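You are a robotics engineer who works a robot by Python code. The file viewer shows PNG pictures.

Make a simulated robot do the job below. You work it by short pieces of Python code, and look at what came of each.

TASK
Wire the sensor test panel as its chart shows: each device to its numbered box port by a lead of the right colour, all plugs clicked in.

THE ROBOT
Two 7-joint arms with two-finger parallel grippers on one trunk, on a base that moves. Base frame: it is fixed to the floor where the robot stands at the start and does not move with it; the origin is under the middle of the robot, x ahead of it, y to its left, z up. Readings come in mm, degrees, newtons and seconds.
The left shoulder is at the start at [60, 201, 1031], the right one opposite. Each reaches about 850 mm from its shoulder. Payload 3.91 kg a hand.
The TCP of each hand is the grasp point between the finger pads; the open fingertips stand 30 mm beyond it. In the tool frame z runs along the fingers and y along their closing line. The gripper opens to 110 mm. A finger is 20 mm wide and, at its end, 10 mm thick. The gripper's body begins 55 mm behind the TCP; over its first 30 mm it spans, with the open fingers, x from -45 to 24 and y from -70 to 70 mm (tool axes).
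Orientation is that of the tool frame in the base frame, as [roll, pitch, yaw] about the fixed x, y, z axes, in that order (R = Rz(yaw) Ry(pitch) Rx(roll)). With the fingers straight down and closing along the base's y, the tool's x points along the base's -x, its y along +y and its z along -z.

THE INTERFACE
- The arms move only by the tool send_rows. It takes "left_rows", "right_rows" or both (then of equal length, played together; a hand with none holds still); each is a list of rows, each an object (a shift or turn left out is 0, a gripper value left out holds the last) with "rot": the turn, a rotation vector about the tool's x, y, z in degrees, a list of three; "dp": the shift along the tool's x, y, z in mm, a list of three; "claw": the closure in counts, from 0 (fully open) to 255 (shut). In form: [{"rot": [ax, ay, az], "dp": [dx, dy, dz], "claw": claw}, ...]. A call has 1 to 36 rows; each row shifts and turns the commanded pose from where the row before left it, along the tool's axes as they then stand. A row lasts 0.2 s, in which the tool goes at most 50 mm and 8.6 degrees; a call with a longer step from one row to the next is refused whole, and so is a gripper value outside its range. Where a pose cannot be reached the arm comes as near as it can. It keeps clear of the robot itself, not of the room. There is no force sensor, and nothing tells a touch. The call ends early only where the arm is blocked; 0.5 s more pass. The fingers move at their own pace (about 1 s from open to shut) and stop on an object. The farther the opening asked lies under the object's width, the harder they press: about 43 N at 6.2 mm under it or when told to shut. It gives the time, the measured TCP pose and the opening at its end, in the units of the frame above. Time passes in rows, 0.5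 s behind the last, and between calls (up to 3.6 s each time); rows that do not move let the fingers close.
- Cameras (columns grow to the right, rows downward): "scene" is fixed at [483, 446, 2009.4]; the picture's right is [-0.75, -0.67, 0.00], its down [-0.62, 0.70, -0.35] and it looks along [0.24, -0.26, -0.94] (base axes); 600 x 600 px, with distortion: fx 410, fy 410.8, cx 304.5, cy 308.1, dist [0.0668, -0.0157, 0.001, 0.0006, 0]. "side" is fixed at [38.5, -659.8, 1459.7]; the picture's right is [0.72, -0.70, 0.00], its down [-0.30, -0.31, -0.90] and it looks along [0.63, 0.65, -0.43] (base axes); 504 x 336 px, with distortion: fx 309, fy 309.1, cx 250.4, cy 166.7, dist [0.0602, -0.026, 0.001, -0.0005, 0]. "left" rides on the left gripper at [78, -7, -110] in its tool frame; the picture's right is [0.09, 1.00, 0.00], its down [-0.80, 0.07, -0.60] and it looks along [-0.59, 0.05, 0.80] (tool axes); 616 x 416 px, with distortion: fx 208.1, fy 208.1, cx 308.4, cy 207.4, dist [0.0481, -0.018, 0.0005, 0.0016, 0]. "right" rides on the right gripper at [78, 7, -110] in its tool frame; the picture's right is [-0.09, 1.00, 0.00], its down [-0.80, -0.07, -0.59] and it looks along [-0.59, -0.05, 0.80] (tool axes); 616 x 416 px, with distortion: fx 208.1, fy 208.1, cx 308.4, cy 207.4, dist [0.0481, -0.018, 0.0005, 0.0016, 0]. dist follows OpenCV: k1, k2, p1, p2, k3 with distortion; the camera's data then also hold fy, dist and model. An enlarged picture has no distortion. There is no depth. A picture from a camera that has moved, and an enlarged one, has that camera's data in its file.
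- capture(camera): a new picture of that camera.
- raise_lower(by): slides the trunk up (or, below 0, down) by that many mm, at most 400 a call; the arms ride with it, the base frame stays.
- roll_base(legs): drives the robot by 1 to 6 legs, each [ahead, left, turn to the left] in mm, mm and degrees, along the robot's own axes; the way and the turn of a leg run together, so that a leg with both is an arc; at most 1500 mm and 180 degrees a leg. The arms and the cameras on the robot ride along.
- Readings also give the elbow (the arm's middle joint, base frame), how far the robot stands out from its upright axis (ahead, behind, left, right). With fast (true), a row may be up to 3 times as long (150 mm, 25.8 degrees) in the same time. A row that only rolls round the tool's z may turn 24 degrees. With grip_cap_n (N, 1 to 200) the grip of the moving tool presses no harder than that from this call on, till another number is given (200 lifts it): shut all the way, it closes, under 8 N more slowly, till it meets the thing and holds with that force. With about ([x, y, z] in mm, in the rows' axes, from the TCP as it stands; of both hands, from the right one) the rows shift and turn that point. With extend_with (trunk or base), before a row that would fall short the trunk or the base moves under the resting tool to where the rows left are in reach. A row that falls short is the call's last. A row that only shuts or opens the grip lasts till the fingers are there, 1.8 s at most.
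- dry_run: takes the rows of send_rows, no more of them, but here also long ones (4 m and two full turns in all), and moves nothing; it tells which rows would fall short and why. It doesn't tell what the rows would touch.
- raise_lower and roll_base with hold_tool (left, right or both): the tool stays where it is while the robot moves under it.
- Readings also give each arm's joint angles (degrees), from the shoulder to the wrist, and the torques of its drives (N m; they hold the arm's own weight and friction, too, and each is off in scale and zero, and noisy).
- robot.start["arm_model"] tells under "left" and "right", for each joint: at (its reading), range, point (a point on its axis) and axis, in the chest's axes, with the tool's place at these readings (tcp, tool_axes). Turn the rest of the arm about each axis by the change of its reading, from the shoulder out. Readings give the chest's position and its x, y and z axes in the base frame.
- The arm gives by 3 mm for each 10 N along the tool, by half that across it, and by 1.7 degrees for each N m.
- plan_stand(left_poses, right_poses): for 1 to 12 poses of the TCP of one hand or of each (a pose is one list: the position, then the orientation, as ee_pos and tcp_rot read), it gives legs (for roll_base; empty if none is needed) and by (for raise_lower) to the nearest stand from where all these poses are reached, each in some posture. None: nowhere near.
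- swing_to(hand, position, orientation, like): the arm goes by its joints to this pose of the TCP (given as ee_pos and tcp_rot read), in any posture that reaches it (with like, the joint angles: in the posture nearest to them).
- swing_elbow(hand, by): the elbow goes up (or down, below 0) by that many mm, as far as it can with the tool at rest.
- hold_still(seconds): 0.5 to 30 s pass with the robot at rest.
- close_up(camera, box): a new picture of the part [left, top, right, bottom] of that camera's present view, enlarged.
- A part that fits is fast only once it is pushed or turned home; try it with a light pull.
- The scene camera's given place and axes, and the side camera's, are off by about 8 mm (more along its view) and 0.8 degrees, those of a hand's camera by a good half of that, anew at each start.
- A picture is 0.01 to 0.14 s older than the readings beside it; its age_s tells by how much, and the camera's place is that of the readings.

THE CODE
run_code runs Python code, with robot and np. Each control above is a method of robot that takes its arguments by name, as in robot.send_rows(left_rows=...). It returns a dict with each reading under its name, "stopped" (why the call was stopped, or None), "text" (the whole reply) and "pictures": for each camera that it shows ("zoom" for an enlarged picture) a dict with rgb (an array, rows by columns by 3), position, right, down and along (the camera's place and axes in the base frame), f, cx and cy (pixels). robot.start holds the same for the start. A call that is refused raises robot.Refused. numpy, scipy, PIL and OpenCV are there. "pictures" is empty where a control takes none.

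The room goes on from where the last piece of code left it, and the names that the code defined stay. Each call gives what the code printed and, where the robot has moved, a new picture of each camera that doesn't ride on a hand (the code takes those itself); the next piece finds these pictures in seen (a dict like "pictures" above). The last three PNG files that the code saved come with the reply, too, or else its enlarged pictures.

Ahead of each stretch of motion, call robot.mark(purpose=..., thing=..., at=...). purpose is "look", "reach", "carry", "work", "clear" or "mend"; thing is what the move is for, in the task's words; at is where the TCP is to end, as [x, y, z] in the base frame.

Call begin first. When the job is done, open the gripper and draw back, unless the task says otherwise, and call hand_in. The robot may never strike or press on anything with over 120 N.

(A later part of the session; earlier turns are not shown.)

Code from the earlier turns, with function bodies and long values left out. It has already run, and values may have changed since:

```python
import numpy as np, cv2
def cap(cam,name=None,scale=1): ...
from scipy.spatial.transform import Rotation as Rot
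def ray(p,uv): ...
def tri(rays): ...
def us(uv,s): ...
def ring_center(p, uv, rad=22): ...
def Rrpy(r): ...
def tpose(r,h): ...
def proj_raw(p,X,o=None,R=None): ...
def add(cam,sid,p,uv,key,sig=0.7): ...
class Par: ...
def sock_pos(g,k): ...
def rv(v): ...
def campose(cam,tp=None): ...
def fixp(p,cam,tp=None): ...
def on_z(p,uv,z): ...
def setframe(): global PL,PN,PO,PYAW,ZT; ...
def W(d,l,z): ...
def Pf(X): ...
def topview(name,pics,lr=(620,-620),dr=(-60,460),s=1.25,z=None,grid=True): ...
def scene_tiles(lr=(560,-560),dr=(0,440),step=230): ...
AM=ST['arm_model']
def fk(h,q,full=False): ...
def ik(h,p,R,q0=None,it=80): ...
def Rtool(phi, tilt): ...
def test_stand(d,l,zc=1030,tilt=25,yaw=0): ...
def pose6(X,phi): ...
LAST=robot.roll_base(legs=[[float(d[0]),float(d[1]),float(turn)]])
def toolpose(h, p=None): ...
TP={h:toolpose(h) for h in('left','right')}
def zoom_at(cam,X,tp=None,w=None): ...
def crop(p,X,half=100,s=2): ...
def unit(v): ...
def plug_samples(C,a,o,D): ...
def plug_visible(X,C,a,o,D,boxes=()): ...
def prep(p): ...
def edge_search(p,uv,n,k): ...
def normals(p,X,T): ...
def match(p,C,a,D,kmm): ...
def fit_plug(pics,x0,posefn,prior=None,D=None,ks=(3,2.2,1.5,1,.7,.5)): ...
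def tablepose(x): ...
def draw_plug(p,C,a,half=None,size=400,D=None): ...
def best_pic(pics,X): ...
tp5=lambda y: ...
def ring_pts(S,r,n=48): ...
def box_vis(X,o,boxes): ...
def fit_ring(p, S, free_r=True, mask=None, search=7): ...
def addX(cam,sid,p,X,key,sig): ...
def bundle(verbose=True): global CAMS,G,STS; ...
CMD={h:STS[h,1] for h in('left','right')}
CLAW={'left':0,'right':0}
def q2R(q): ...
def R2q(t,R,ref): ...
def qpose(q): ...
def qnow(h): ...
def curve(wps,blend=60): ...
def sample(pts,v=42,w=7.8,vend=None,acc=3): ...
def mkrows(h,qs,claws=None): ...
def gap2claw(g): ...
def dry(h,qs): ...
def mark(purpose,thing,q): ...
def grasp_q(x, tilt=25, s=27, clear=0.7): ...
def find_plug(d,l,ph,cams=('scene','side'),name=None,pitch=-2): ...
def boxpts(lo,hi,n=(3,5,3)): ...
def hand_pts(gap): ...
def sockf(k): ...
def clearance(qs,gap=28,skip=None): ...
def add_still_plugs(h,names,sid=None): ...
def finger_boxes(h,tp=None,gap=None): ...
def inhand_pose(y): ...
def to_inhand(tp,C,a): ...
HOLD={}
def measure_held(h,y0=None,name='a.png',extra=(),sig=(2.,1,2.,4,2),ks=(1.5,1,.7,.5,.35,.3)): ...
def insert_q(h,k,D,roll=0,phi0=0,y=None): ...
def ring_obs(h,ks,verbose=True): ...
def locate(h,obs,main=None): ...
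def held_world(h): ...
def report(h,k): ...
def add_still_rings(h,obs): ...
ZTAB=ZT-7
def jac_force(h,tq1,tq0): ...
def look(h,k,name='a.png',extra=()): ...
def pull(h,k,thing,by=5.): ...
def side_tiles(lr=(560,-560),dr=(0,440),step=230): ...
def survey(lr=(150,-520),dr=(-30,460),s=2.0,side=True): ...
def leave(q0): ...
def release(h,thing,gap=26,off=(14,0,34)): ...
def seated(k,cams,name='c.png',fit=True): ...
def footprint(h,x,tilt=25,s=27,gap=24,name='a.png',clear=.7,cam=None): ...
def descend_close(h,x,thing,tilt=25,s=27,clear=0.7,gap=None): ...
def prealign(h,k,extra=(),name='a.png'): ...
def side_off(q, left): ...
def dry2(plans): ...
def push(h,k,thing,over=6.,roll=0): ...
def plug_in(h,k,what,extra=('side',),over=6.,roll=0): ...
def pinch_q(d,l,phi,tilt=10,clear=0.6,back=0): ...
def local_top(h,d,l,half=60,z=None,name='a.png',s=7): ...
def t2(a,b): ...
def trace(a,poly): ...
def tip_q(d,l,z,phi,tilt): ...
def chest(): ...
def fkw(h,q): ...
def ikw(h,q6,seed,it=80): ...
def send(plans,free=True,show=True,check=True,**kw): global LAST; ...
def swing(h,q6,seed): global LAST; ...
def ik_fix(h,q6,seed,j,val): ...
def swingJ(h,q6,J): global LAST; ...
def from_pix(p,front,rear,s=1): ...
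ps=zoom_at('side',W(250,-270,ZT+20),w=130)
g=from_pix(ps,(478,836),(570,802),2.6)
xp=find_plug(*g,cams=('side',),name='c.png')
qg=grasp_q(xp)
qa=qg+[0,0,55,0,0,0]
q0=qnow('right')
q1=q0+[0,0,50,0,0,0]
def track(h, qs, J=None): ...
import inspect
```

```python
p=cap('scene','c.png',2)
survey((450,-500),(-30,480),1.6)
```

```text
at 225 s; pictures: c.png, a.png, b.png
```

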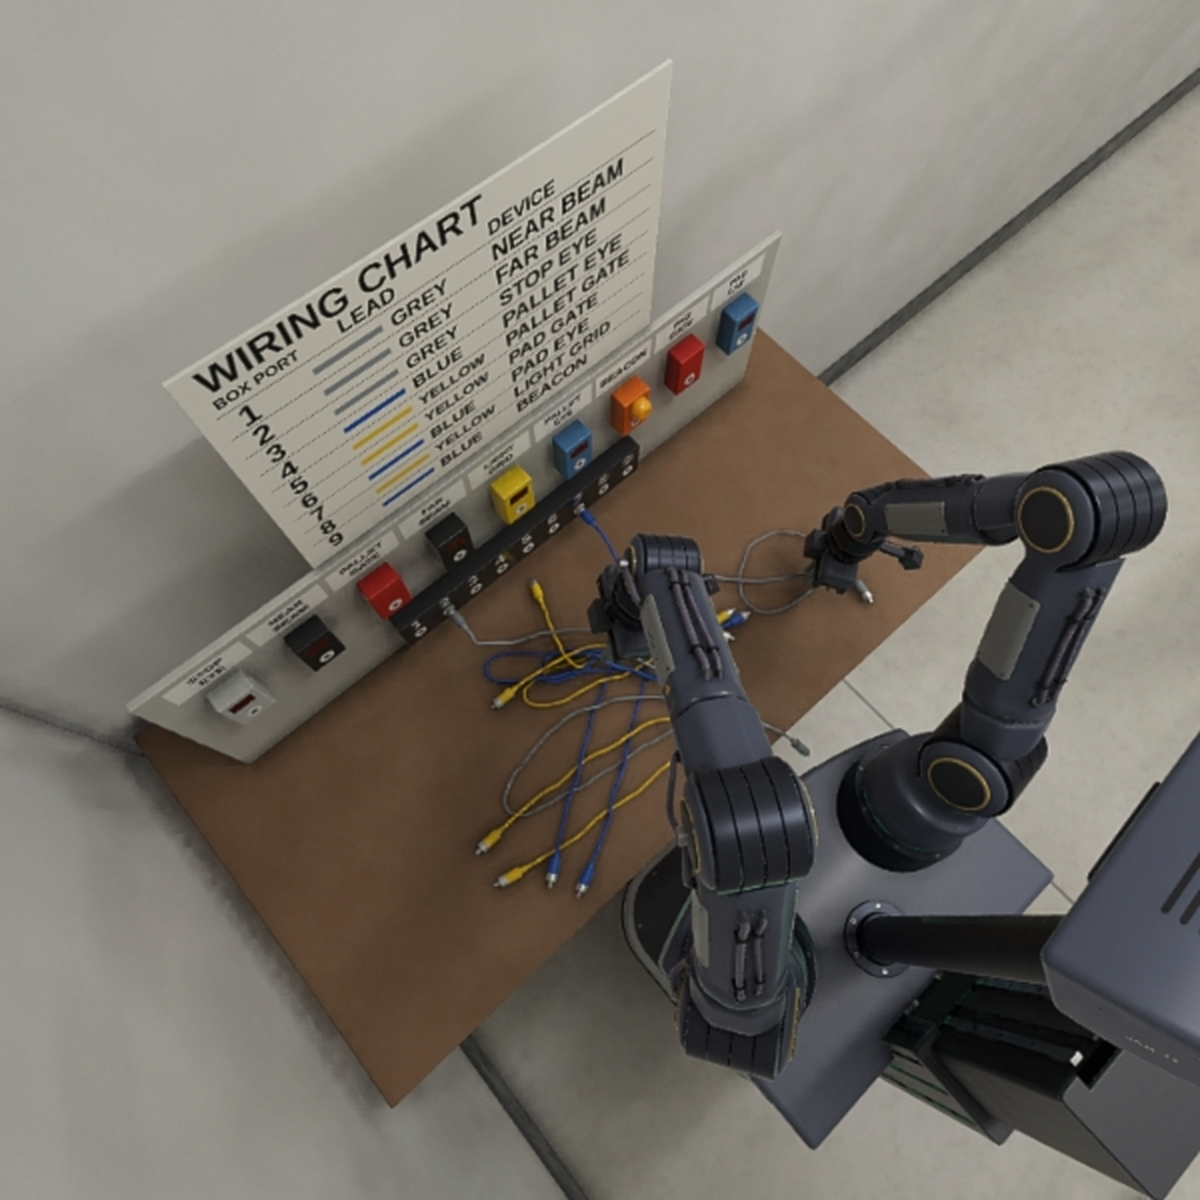

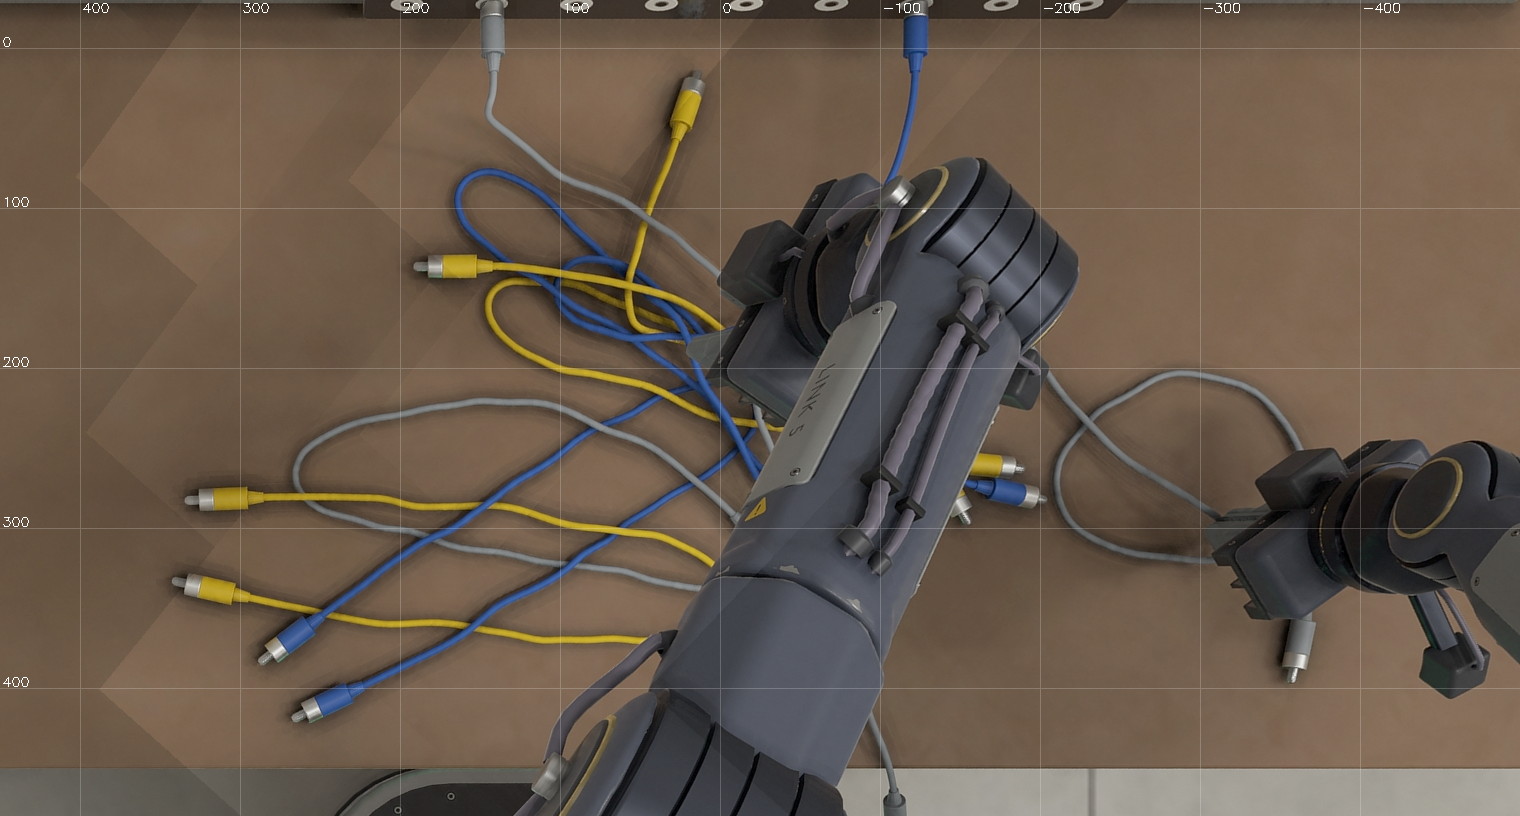

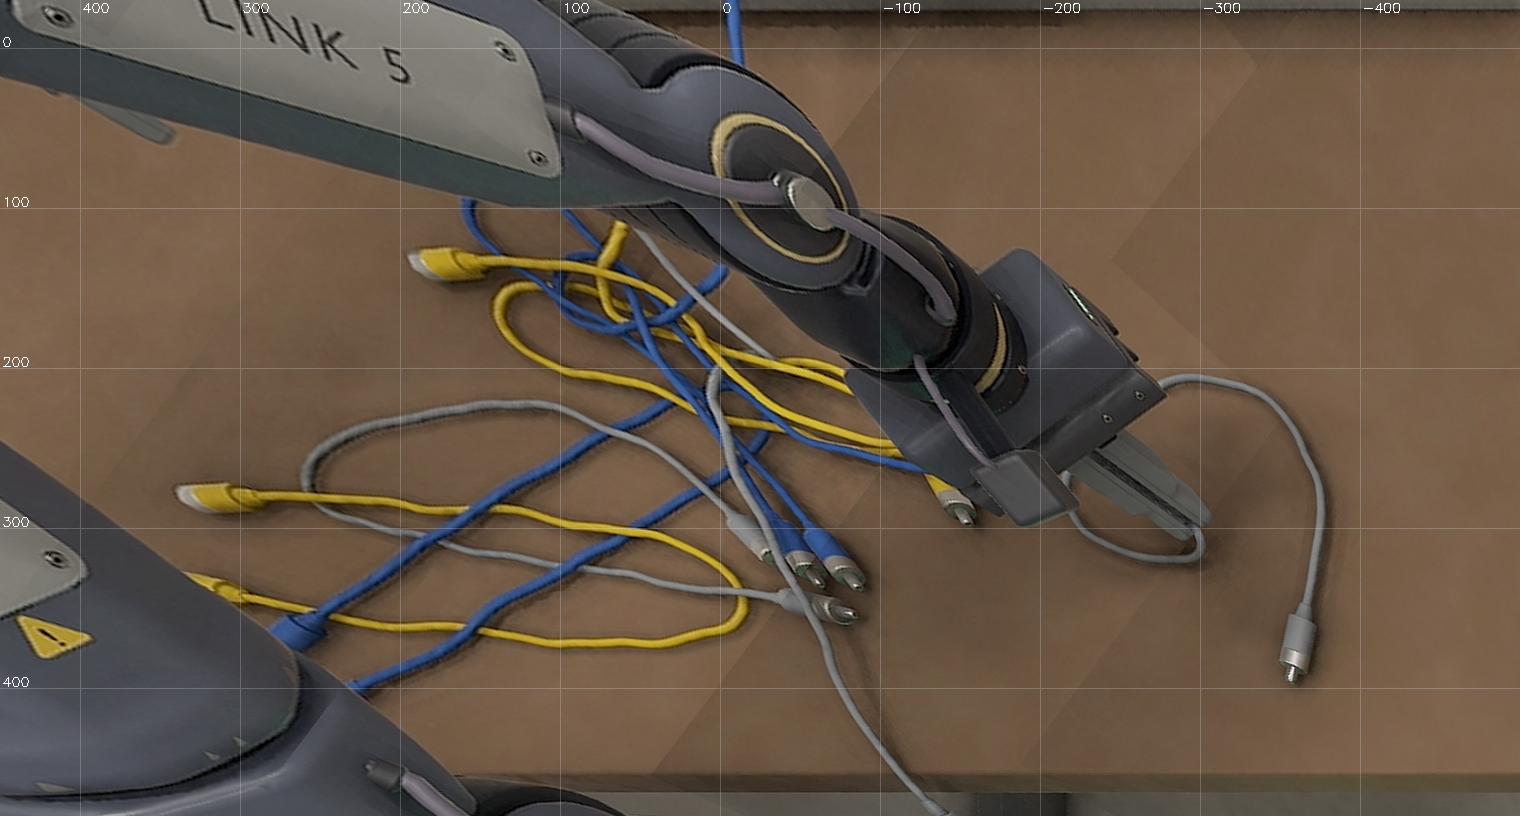

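```python
h='right'
q0=qnow(h);print(q0,q1,qa,qg,xp)
qs=[q0]+list(sample(curve([q0,q1,qa+[-20,0,45,25,0,0],qa],blend=[25,50])))
print(len(qs));print(dry(h,qs))
```

```text
[ 308.94 -308.79  853.08   35.12    8.     -0.1 ] [ 308.94 -308.79  903.08   35.12    8.     -0.1 ] [ 357.31 -364.04  885.62 -191.46   25.      0.  ] [ 357.31 -364.04  830.62 -191.46   25.      0.  ] [ 372.67 -360.93  805.73  168.54    0.15]
33
every row is in reach
at 225 s; pictures: scene, side
```

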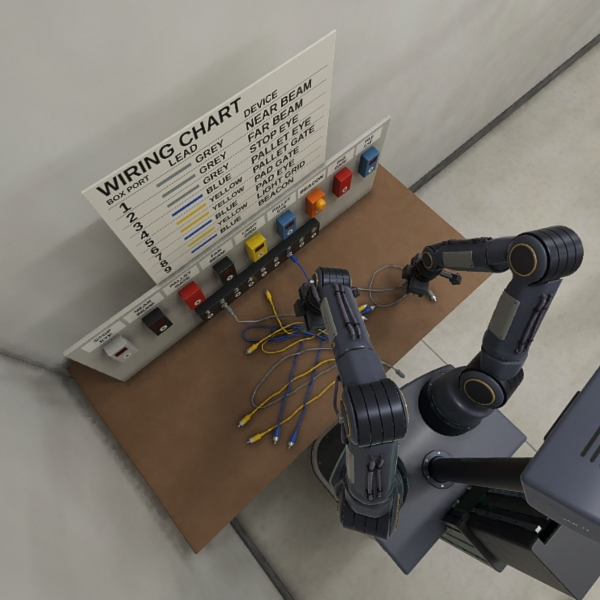

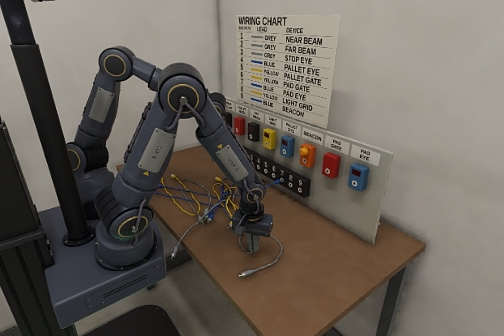

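```python
mark('reach','grey lead, plug for port 3',qa)
ok=send({'right':(qs,[gap2claw(24)]+[None]*(len(qs)-1))},free=True,grip_cap_n=200);CLAW['right']=gap2claw(24)
print(qnow('right'))
survey((150,-500),(-30,480),2)
```

```text
right t 232.8 rows 33 q [ 357.3 -364.   885.6 -191.5   25.     0. ] err [-0.5 -1.5  0.2 -0.1  0.3  0.3] gap 25.0 J [-25  58 -82 104  30  72 132]
[ 357.19 -364.41  885.67 -191.49   25.08    0.07]
at 233 s; pictures: scene, side, a.png, b.png
```

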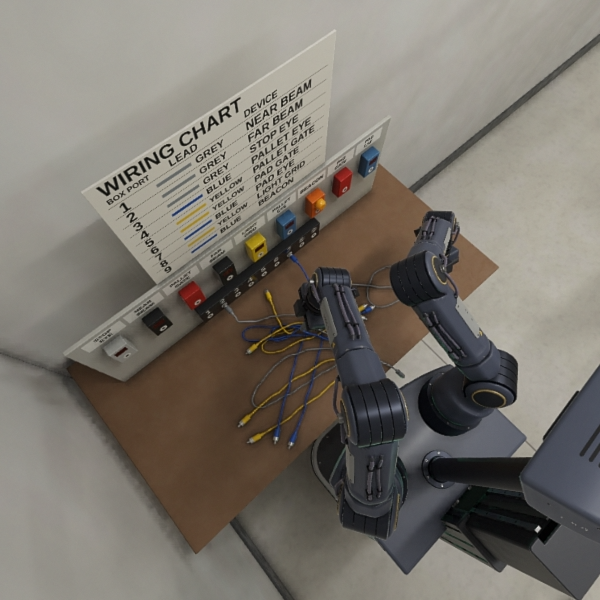

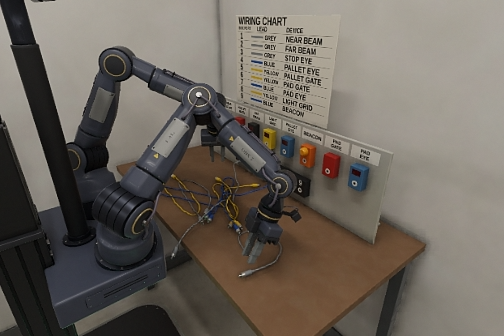

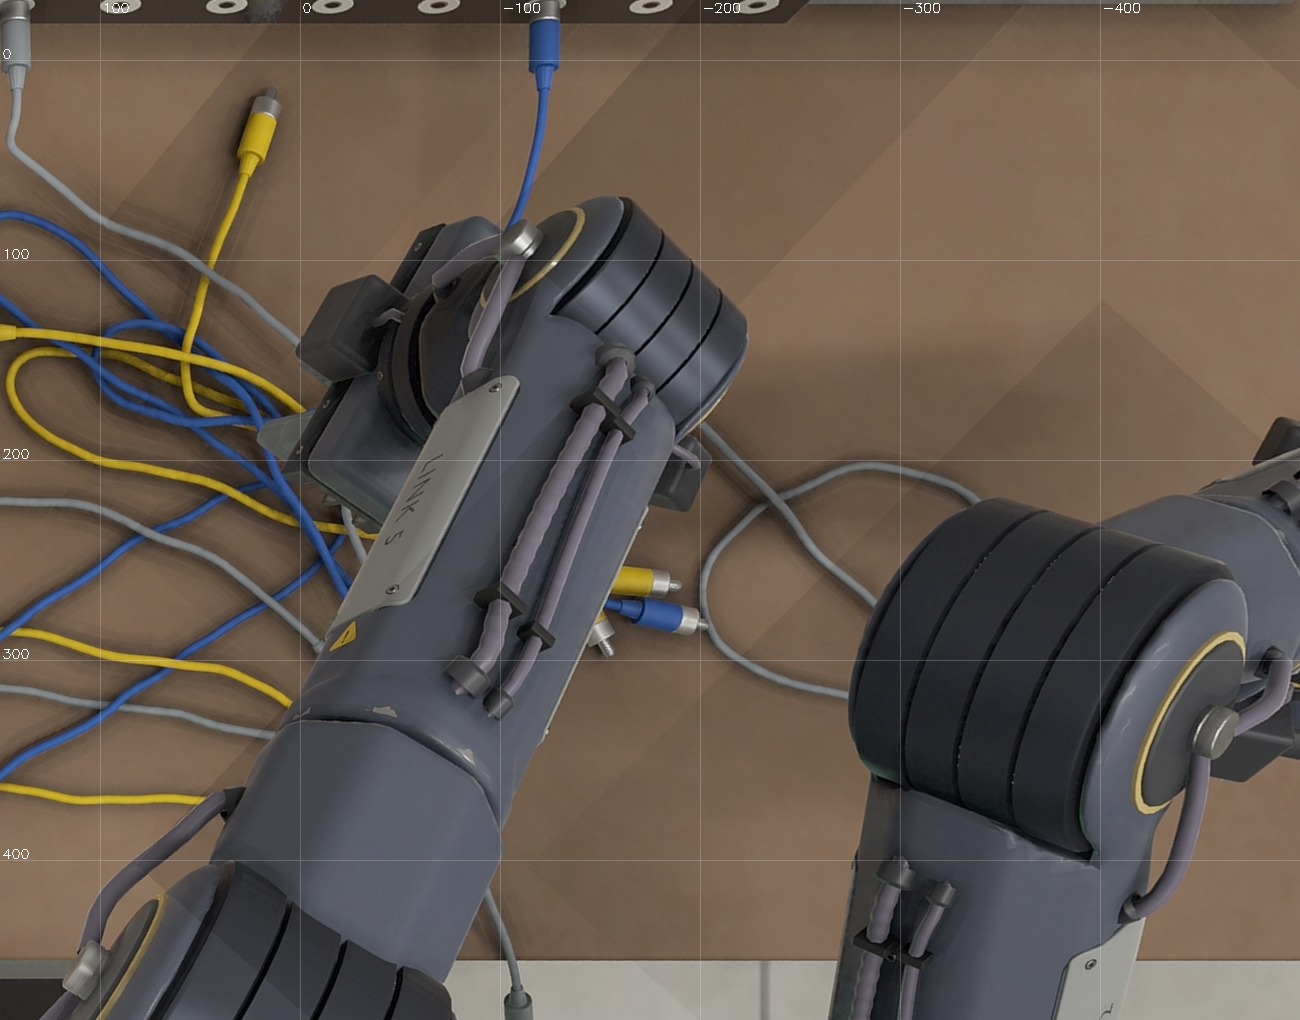

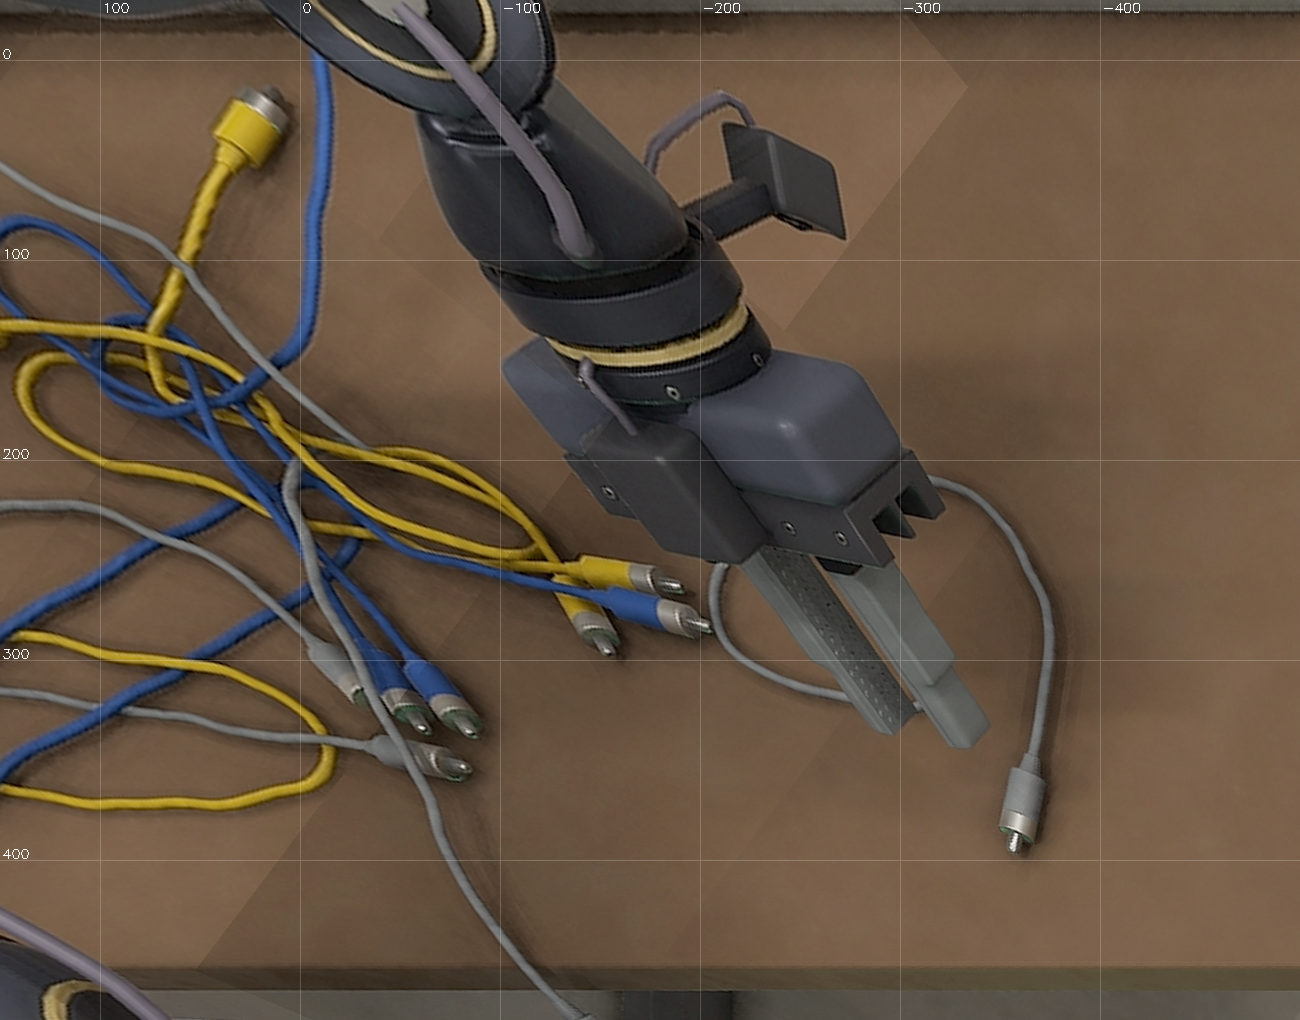

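```python
xp=find_plug(372.7,-360.9,168.5,cams=('right','side'),name='a.png')
qL=grasp_q([140,-170,ZT,38,0])+[0,0,70,0,0,0];print(qL)
q0=qnow('left');qsL=list(sample(curve([q0,qL+[0,30,45,0,0,0],qL],blend=60)))
print(len(qsL),dry2({'left':qsL}));print(track('left',qsL))
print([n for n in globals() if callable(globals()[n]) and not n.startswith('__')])
```

```text
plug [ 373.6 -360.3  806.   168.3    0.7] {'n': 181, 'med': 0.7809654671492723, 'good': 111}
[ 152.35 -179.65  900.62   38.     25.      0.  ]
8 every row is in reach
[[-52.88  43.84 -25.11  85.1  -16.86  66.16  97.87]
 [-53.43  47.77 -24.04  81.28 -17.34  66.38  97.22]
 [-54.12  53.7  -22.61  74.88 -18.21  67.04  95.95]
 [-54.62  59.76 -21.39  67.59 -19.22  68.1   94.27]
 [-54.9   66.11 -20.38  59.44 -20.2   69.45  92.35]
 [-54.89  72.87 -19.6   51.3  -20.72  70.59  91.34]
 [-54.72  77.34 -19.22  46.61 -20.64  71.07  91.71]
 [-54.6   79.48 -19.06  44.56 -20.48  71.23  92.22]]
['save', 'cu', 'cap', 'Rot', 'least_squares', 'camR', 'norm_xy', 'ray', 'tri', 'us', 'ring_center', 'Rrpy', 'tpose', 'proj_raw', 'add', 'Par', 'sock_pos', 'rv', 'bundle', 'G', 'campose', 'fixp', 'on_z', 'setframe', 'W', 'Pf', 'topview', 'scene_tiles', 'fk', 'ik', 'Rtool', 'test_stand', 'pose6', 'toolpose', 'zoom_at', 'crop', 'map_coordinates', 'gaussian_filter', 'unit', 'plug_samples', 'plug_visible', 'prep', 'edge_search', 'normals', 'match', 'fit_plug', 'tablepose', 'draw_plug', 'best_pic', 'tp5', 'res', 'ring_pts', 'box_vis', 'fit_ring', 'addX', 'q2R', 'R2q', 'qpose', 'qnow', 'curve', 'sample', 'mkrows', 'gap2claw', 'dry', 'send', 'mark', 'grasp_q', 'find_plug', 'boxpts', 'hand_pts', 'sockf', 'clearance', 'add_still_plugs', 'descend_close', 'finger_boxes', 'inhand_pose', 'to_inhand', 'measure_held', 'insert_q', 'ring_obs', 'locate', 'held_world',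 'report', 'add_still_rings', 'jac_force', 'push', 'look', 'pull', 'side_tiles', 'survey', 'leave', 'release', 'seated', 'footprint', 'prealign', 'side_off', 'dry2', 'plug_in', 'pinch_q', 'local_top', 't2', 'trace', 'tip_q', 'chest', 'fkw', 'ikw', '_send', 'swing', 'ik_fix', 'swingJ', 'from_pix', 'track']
at 233 s; pictures: scene, side, a.png
```

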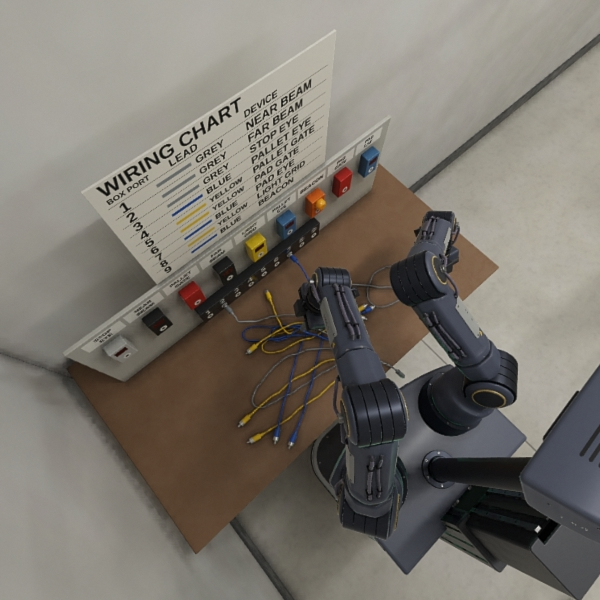

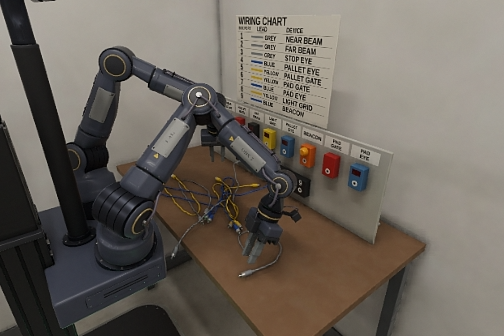

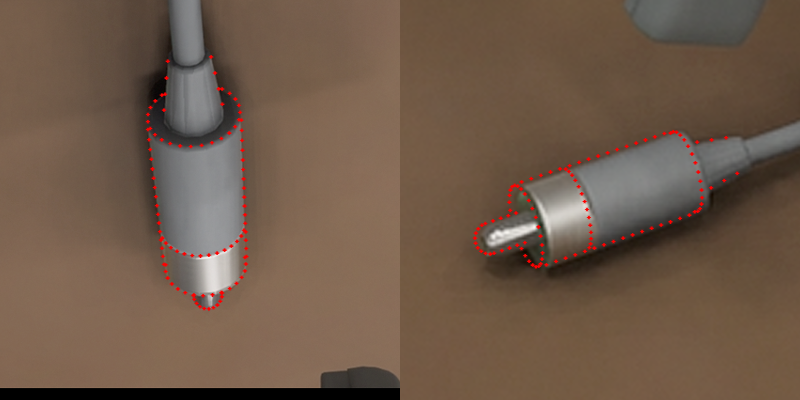

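```python
def plan_descend(h,x,tilt=25,s=27,clear=0.7,gap=None):
    CMD[h]=TP[h];q0=qnow(h);qg=grasp_q(x,tilt,s,clear);qg[3]+=360*round((q0[3]-qg[3])/360)
    qs=list(sample(curve([q0,qg+[0,0,min(24,(q0[2]-qg[2])/2),0,0,0],qg],blend=10),v=24,acc=2,vend=3))
    y=to_inhand(qpose(qg),*tablepose(x));y[1]=0;y[4]=0;HOLD[h]=y
    return qs+[qg],[None if gap is None else gap2claw(gap)]+[None]*(len(qs)-1)+[255]
def pad(plans,front=()):
    n=max(len(v[0]) for v in plans.values());o={}
    for h,(qs,cl) in plans.items():
        qs=list(qs);cl=list(cl) if cl is not None else [None]*len(qs);k=n-len(qs)
        o[h]=([qnow(h)]*k+qs,[None]*k+cl) if h in front else (qs+[qs[-1]]*k,cl+[None]*k)
    return o
pr=plan_descend('right',xp);print(len(pr[0]))
pl=pad({'right':pr,'left':(qsL,[gap2claw(24)]+[None]*(len(qsL)-1))})
print(len(pl['right'][0]),dry2({h:v[0] for h,v in pl.items()}))
mark('reach','grey lead, both plugs',pr[0][-1])
ok=send(pl,free=False)
y,im=measure_held('right',extra=('side',),ks=(2.5,1.5,1,.7,.5,.35,.3),name='a.png')
p=cap('left','b.png',2)
```

```text
5
8 every row is in reach
right t 236.1 rows 8 q [ 358.3 -363.5  830.6 -191.7   25.     0. ] err [-0.8 -0.7  0.9 -0.1 -0.3  0. ] gap 12.6 J [-20  62 -75 105  35  65 131]
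left t 236.1 rows 8 q [ 152.3 -179.6  900.6   38.    25.     0. ] err [-0.2  0.9  1.3  0.3 -0.1 -0.1] gap 24.0 J [-42  78  14  45 -53  79 103]
held [-17.43   0.08  35.51  26.1   -0.16] change [ 0.05  0.08  0.45  1.8  -0.16] {'n': 130, 'med': 0.5432208921325896, 'good': 86}
at 236 s; pictures: scene, side, a.png, b.png
```

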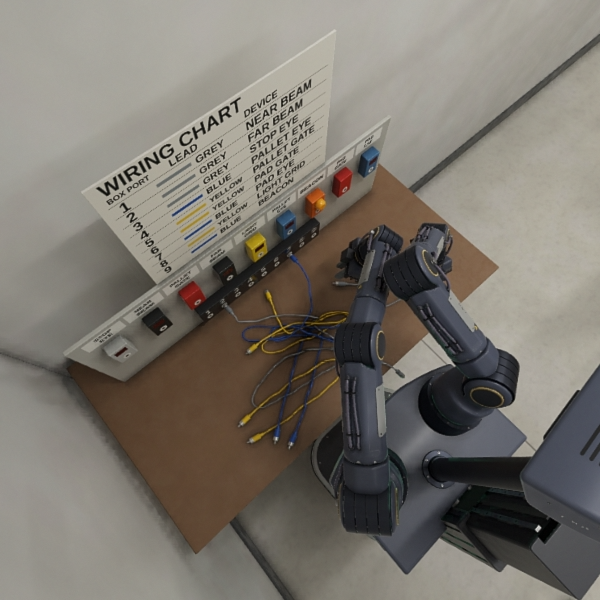

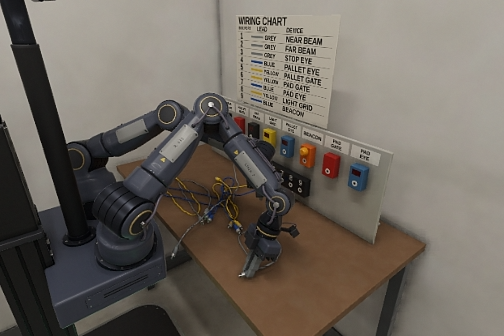

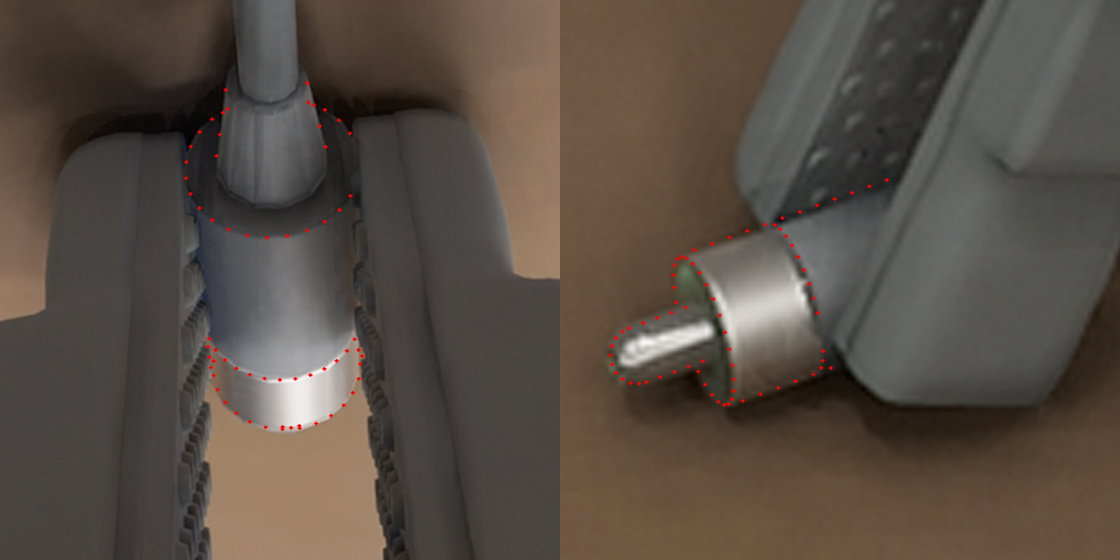

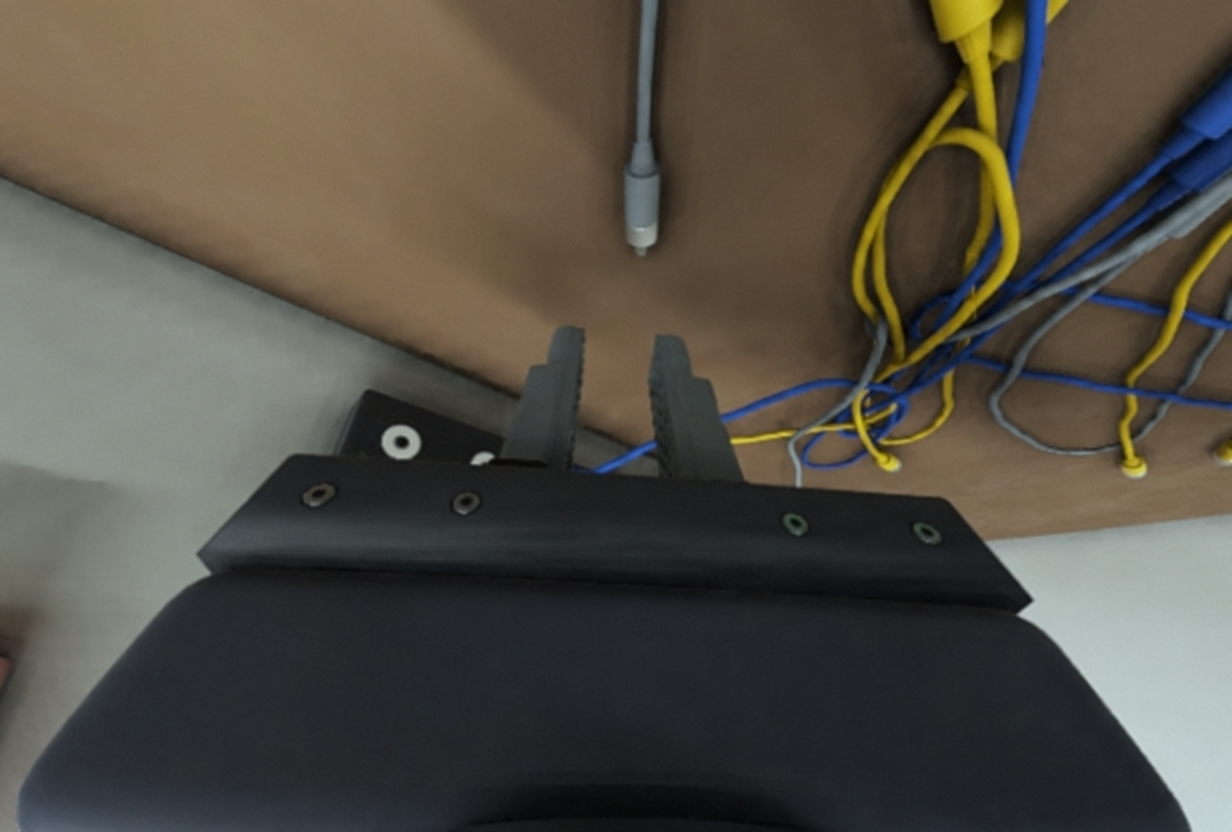

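```python
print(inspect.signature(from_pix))
e=from_pix(p,(642,245),(643,172),2);print(e)
xa=find_plug(*e,cams=('left','scene'),name='a.png')
pl=plan_descend('left',xa);print(dry2({'left':pl[0]}),pl[0][-1])
```

```text
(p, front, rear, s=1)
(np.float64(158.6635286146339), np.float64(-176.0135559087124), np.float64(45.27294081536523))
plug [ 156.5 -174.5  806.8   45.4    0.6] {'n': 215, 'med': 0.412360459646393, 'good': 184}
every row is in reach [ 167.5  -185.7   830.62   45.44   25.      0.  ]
at 236 s; pictures: scene, side, a.png
```

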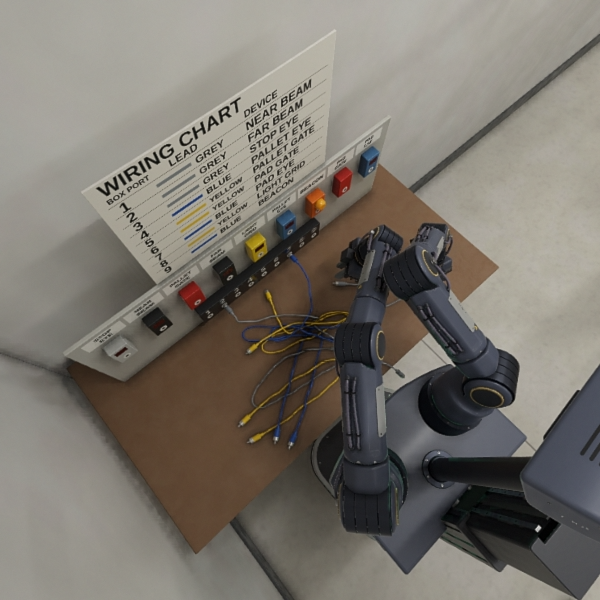

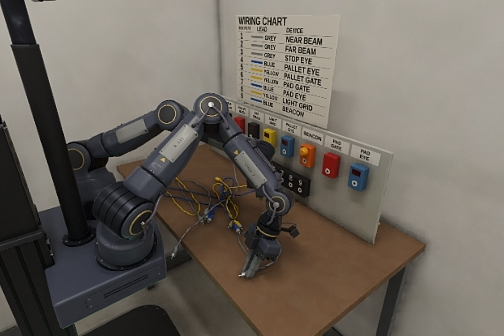

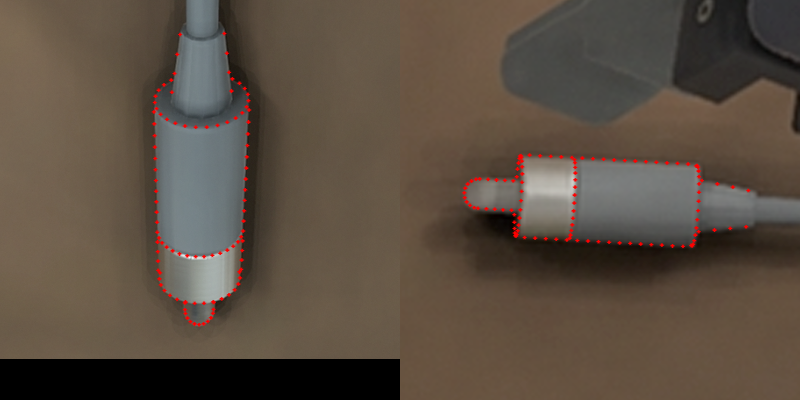

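```python
mark('reach','grey lead, plug for STOP EYE',pl[0][-1])
ok=send({'left':pl},free=False)
y,im=measure_held('left',extra=(),ks=(2.5,1.5,1,.7,.5,.35,.3),name='a.png')
print(insert_q('left','STOP',28),insert_q('right','3',28))
survey((450,-500),(-30,480),1.6,side=False)
```

```text
left t 238.0 rows 6 q [ 167.5 -185.7  830.6   45.4   25.    -0. ] err [-0.8 -1.3  0.4 -0.4  0.   0.1] gap 12.4 J [-43  86  13  43 -54  77 113]
held [-17.34   0.01  35.43  25.06  -0.04] change [ 0.45  0.01  1.03  0.63 -0.04] {'n': 53, 'med': 0.457282442621761, 'good': 38}
[  58.75  419.97 1023.75    0.04   25.06    0.  ] [ 59.28  99.84 898.12   0.16  26.1    0.  ]
at 238 s; pictures: scene, side, a.png
```

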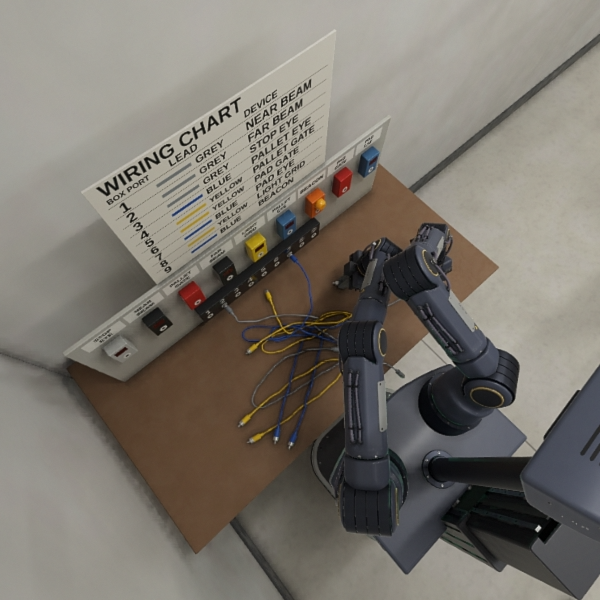

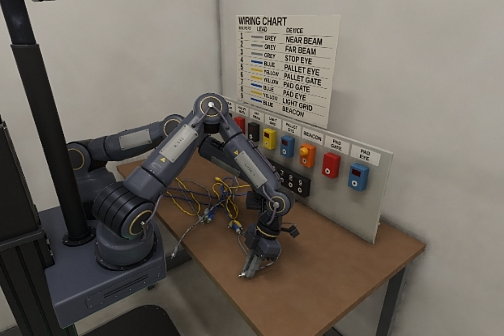

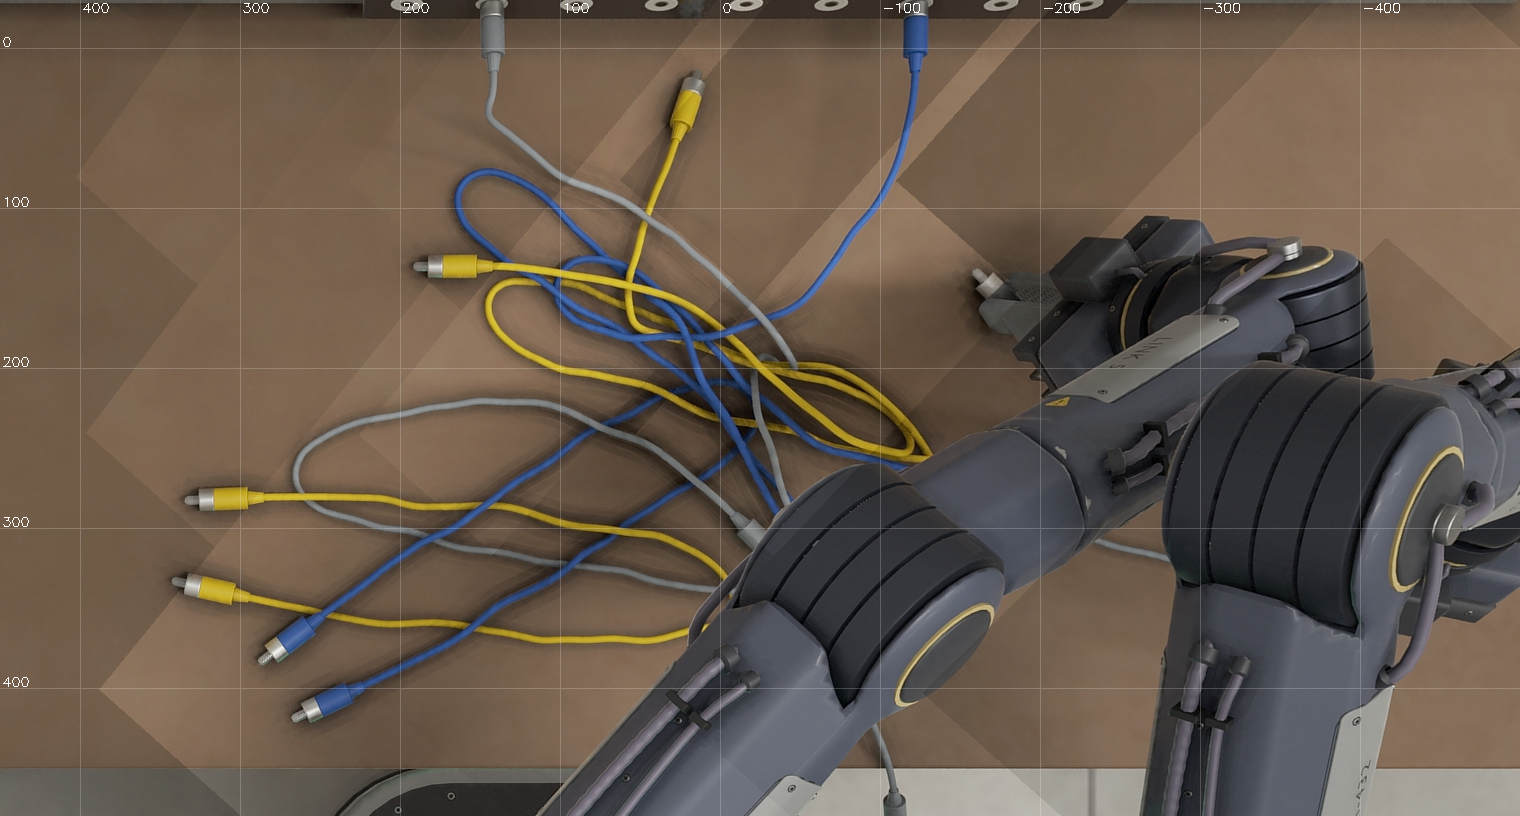

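```python
def resample(qs,q0,n):
    a=np.vstack([q0,qs]);u=np.linspace(0,len(a)-1,n+1)[1:]
    return list(np.stack([np.interp(u,np.arange(len(a)),a[:,i]) for i in range(6)],1))
def rear(h,q):
    t,R=qpose(q);c,a=inhand_pose(HOLD[h]);return Pf(t+R@(c-a*40))
for h_ in ('left','right'): CMD[h_]=TP[h_]
qL0,qR0=qnow('left'),qnow('right');qL1=insert_q('left','STOP',28);qR1=insert_q('right','3',28)
wl=[qL0,qL0+[0,10,150,0,0,0],[175,40,1085,35,25,0],[165,330,1085,15,25,0],qL1+[45,0,12,0,0,0],qL1]
wr=[qR0,qR0+[-10,10,130,20,0,0],[290,-290,1070,-120,25,0],[200,-110,1070,-50,25,0],[130,85,1010,-8,26,0],qR1+[32,0,22,0,0,0],qR1]
sl=sample(curve(wl,blend=[70,100,70,25]));sr=sample(curve(wr,blend=[60,80,80,60,20]));print(len(sl),len(sr))
n=len(sr);sl=resample(sl,qL0,n-4);sl=sl+[sl[-1]]*4
for a,b in zip(sl,sr): 
    ra,rb=rear('left',a),rear('right',b);D=np.linalg.norm(ra-rb);print(np.round(a[:4]),np.round(b[:4]),round(D),'low',round((ra[2]+rb[2])/2-ZTAB-np.sqrt(max(0,600**2-D*D))*.45))
print(dry2({'left':sl,'right':sr}))
```

```text
22 29
[ 167. -186.  843.   45.] [ 357. -363.  845. -190.] 245 low -226
[ 167. -184.  865.   45.] [ 355. -361.  873. -185.] 242 low -201
[ 167. -182.  898.   45.] [ 351. -357.  914. -179.] 239 low -165
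[ 167. -176.  934.   45.] [ 345. -351.  949. -171.] 233 low -131
[ 168. -163.  966.   44.] [ 338. -343.  974. -163.] 231 low -102
[ 168. -140.  993.   43.] [ 329. -334.  995. -155.] 235 low -78
[ 169. -110. 1013.   42.] [ 321. -324. 1012. -148.] 245 low -57
[ 171.  -77. 1029.   40.] [ 312. -314. 1027. -140.] 259 low -39
[ 172.  -44. 1044.   39.] [ 303. -303. 1040. -132.] 273 low -21
[ 173.  -11. 1058.   37.] [ 294. -289. 1051. -124.] 287 low -6
[ 173.   24. 1069.   35.] [ 285. -275. 1059. -117.] 302 low 7
[ 173.   59. 1077.   33.] [ 275. -258. 1065. -109.] 317 low 19
[ 173.   95. 1082.   31.] [ 266. -241. 1069. -101.] 332 low 27
[ 172.  131. 1085.   29.] [ 256. -222. 1070.  -93.] 347 low 34
[ 171.  167. 1085.   26.] [ 246. -202. 1070.  -86.] 362 low 39
[ 169.  203. 1085.   24.] [ 236. -182. 1070.  -78.] 377 low 44
[ 168.  239. 1085.   21.] [ 226. -161. 1070.  -70.] 392 low 50
[ 166.  275. 1084.   19.] [ 215. -139. 1068.  -62.] 406 low 54
[ 161.  311. 1081.   16.] [ 205. -115. 1065.  -55.] 418 low 56
[ 150.  344. 1073.   12.] [ 193.  -88. 1061.  -47.] 426 low 53
[ 134.  374. 1060.    8.] [ 182.  -58. 1054.  -39.] 427 low 44
[ 114.  400. 1046.    3.] [ 169.  -23. 1043.  -31.] 421 low 29
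[  92.  417. 1033.    0.] [ 156.   13. 1032.  -24.] 406 low 11
[  70.  420. 1027.    0.] [ 143.   49. 1020.  -16.] 376 low -10
[  59.  420. 1024.    0.] [126.  79. 997.  -8.] 347 low -33
[  59.  420. 1024.    0.] [109.  93. 962.  -4.] 336 low -54
[  59.  420. 1024.    0.] [ 91.  99. 925.  -0.] 337 low -72
[  59.  420. 1024.    0.] [ 71. 100. 906.   0.] 341 low -81
[  59.  420. 1024.    0.] [ 59. 100. 898.   0.] 344 low -84
every row is in reach
at 238 s; pictures: scene, side
```

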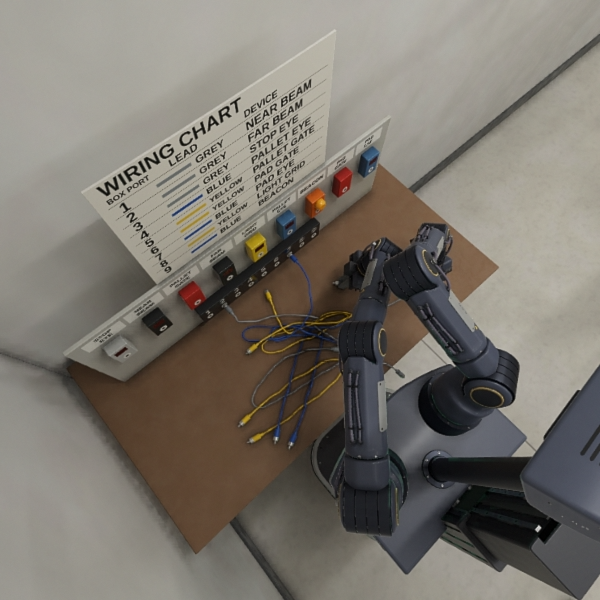

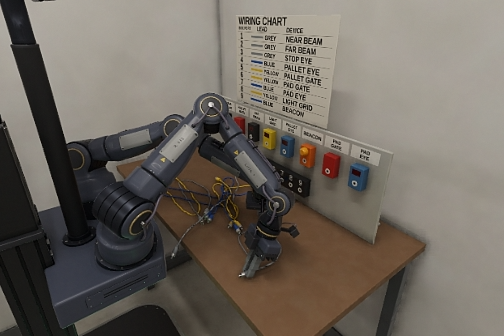

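```python
wl=[qL0,qL0+[0,0,190,0,0,0],[175,20,1110,35,25,0],[165,330,1110,15,25,0],qL1+[45,0,12,0,0,0],qL1]
wr=[qR0,qR0+[-10,0,170,35,0,0],[300,-330,1100,-110,25,0],[200,-130,1100,-45,25,0],[125,80,1025,-8,26,0],qR1+[32,0,22,0,0,0],qR1]
sl=sample(curve(wl,blend=[70,100,70,25]));sr=sample(curve(wr,blend=[60,80,80,60,20]));print(len(sl),len(sr))
n=len(sr);sl=resample(sl,qL0,n-4);sl=sl+[sl[-1]]*4
D=[np.linalg.norm(rear('left',a)-rear('right',b)) for a,b in zip(sl,sr)];print(np.round(D))
print([round((rear('left',a)[2]+rear('right',b)[2])/2-ZTAB-np.sqrt(max(0,600**2-d*d))*.45) for a,b,d in zip(sl,sr,D)])
print(clearance(sr[-6:],13),clearance(sl[-10:],13))
assert max(D)<500
mark('carry','grey lead to STOP EYE and port 3',qL1)
ok=send({'left':(sl,[None]*n),'right':(list(sr),[None]*n)},free=True)
survey((500,-300),(-30,480),1.6,side=False)
```

```text
23 30
[245. 244. 241. 239. 237. 240. 250. 266. 286. 305. 323. 340. 355. 369. 381. 392. 405. 416. 426. 433. 432. 425. 415. 397. 367. 344. 336. 337. 341. 344.]
[-226, -203, -168, -131, -97, -67, -41, -19, 1, 19, 36, 49, 60, 68, 73, 77, 82, 87, 90, 87, 76, 58, 37, 15, -9, -33, -54, -72, -81, -84]
{'fing-panel': (37.1, 5), 'fing-table': (67.9, 5), 'dome': (229.0, 0), 'plugs': (26.0, 5), 'body-panel': (45.6, 5), 'body-table': (137.7, 5)} {'fing-panel': (37.0, 9), 'fing-table': (193.5, 9), 'dome': (500.9, 0), 'plugs': (266.3, 0), 'body-panel': (43.7, 9), 'body-table': (264.1, 5)}
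left t 245.1 rows 30 q [  58.8  420.  1023.7    0.    25.1    0. ] err [3.9 1.5 0.  0.1 0.1 0.2] gap 12.3 J [ 25  33  16  66 -26  54  -8]
right t 245.1 rows 30 q [ 59.3  99.8 898.1   0.2  26.1  -0. ] err [ 2.   0.8 -0.9  0.2  0.   0.1] gap 12.6 J [-48  69 -35  64   3  40  31]
at 245 s; pictures: scene, side, a.png
```

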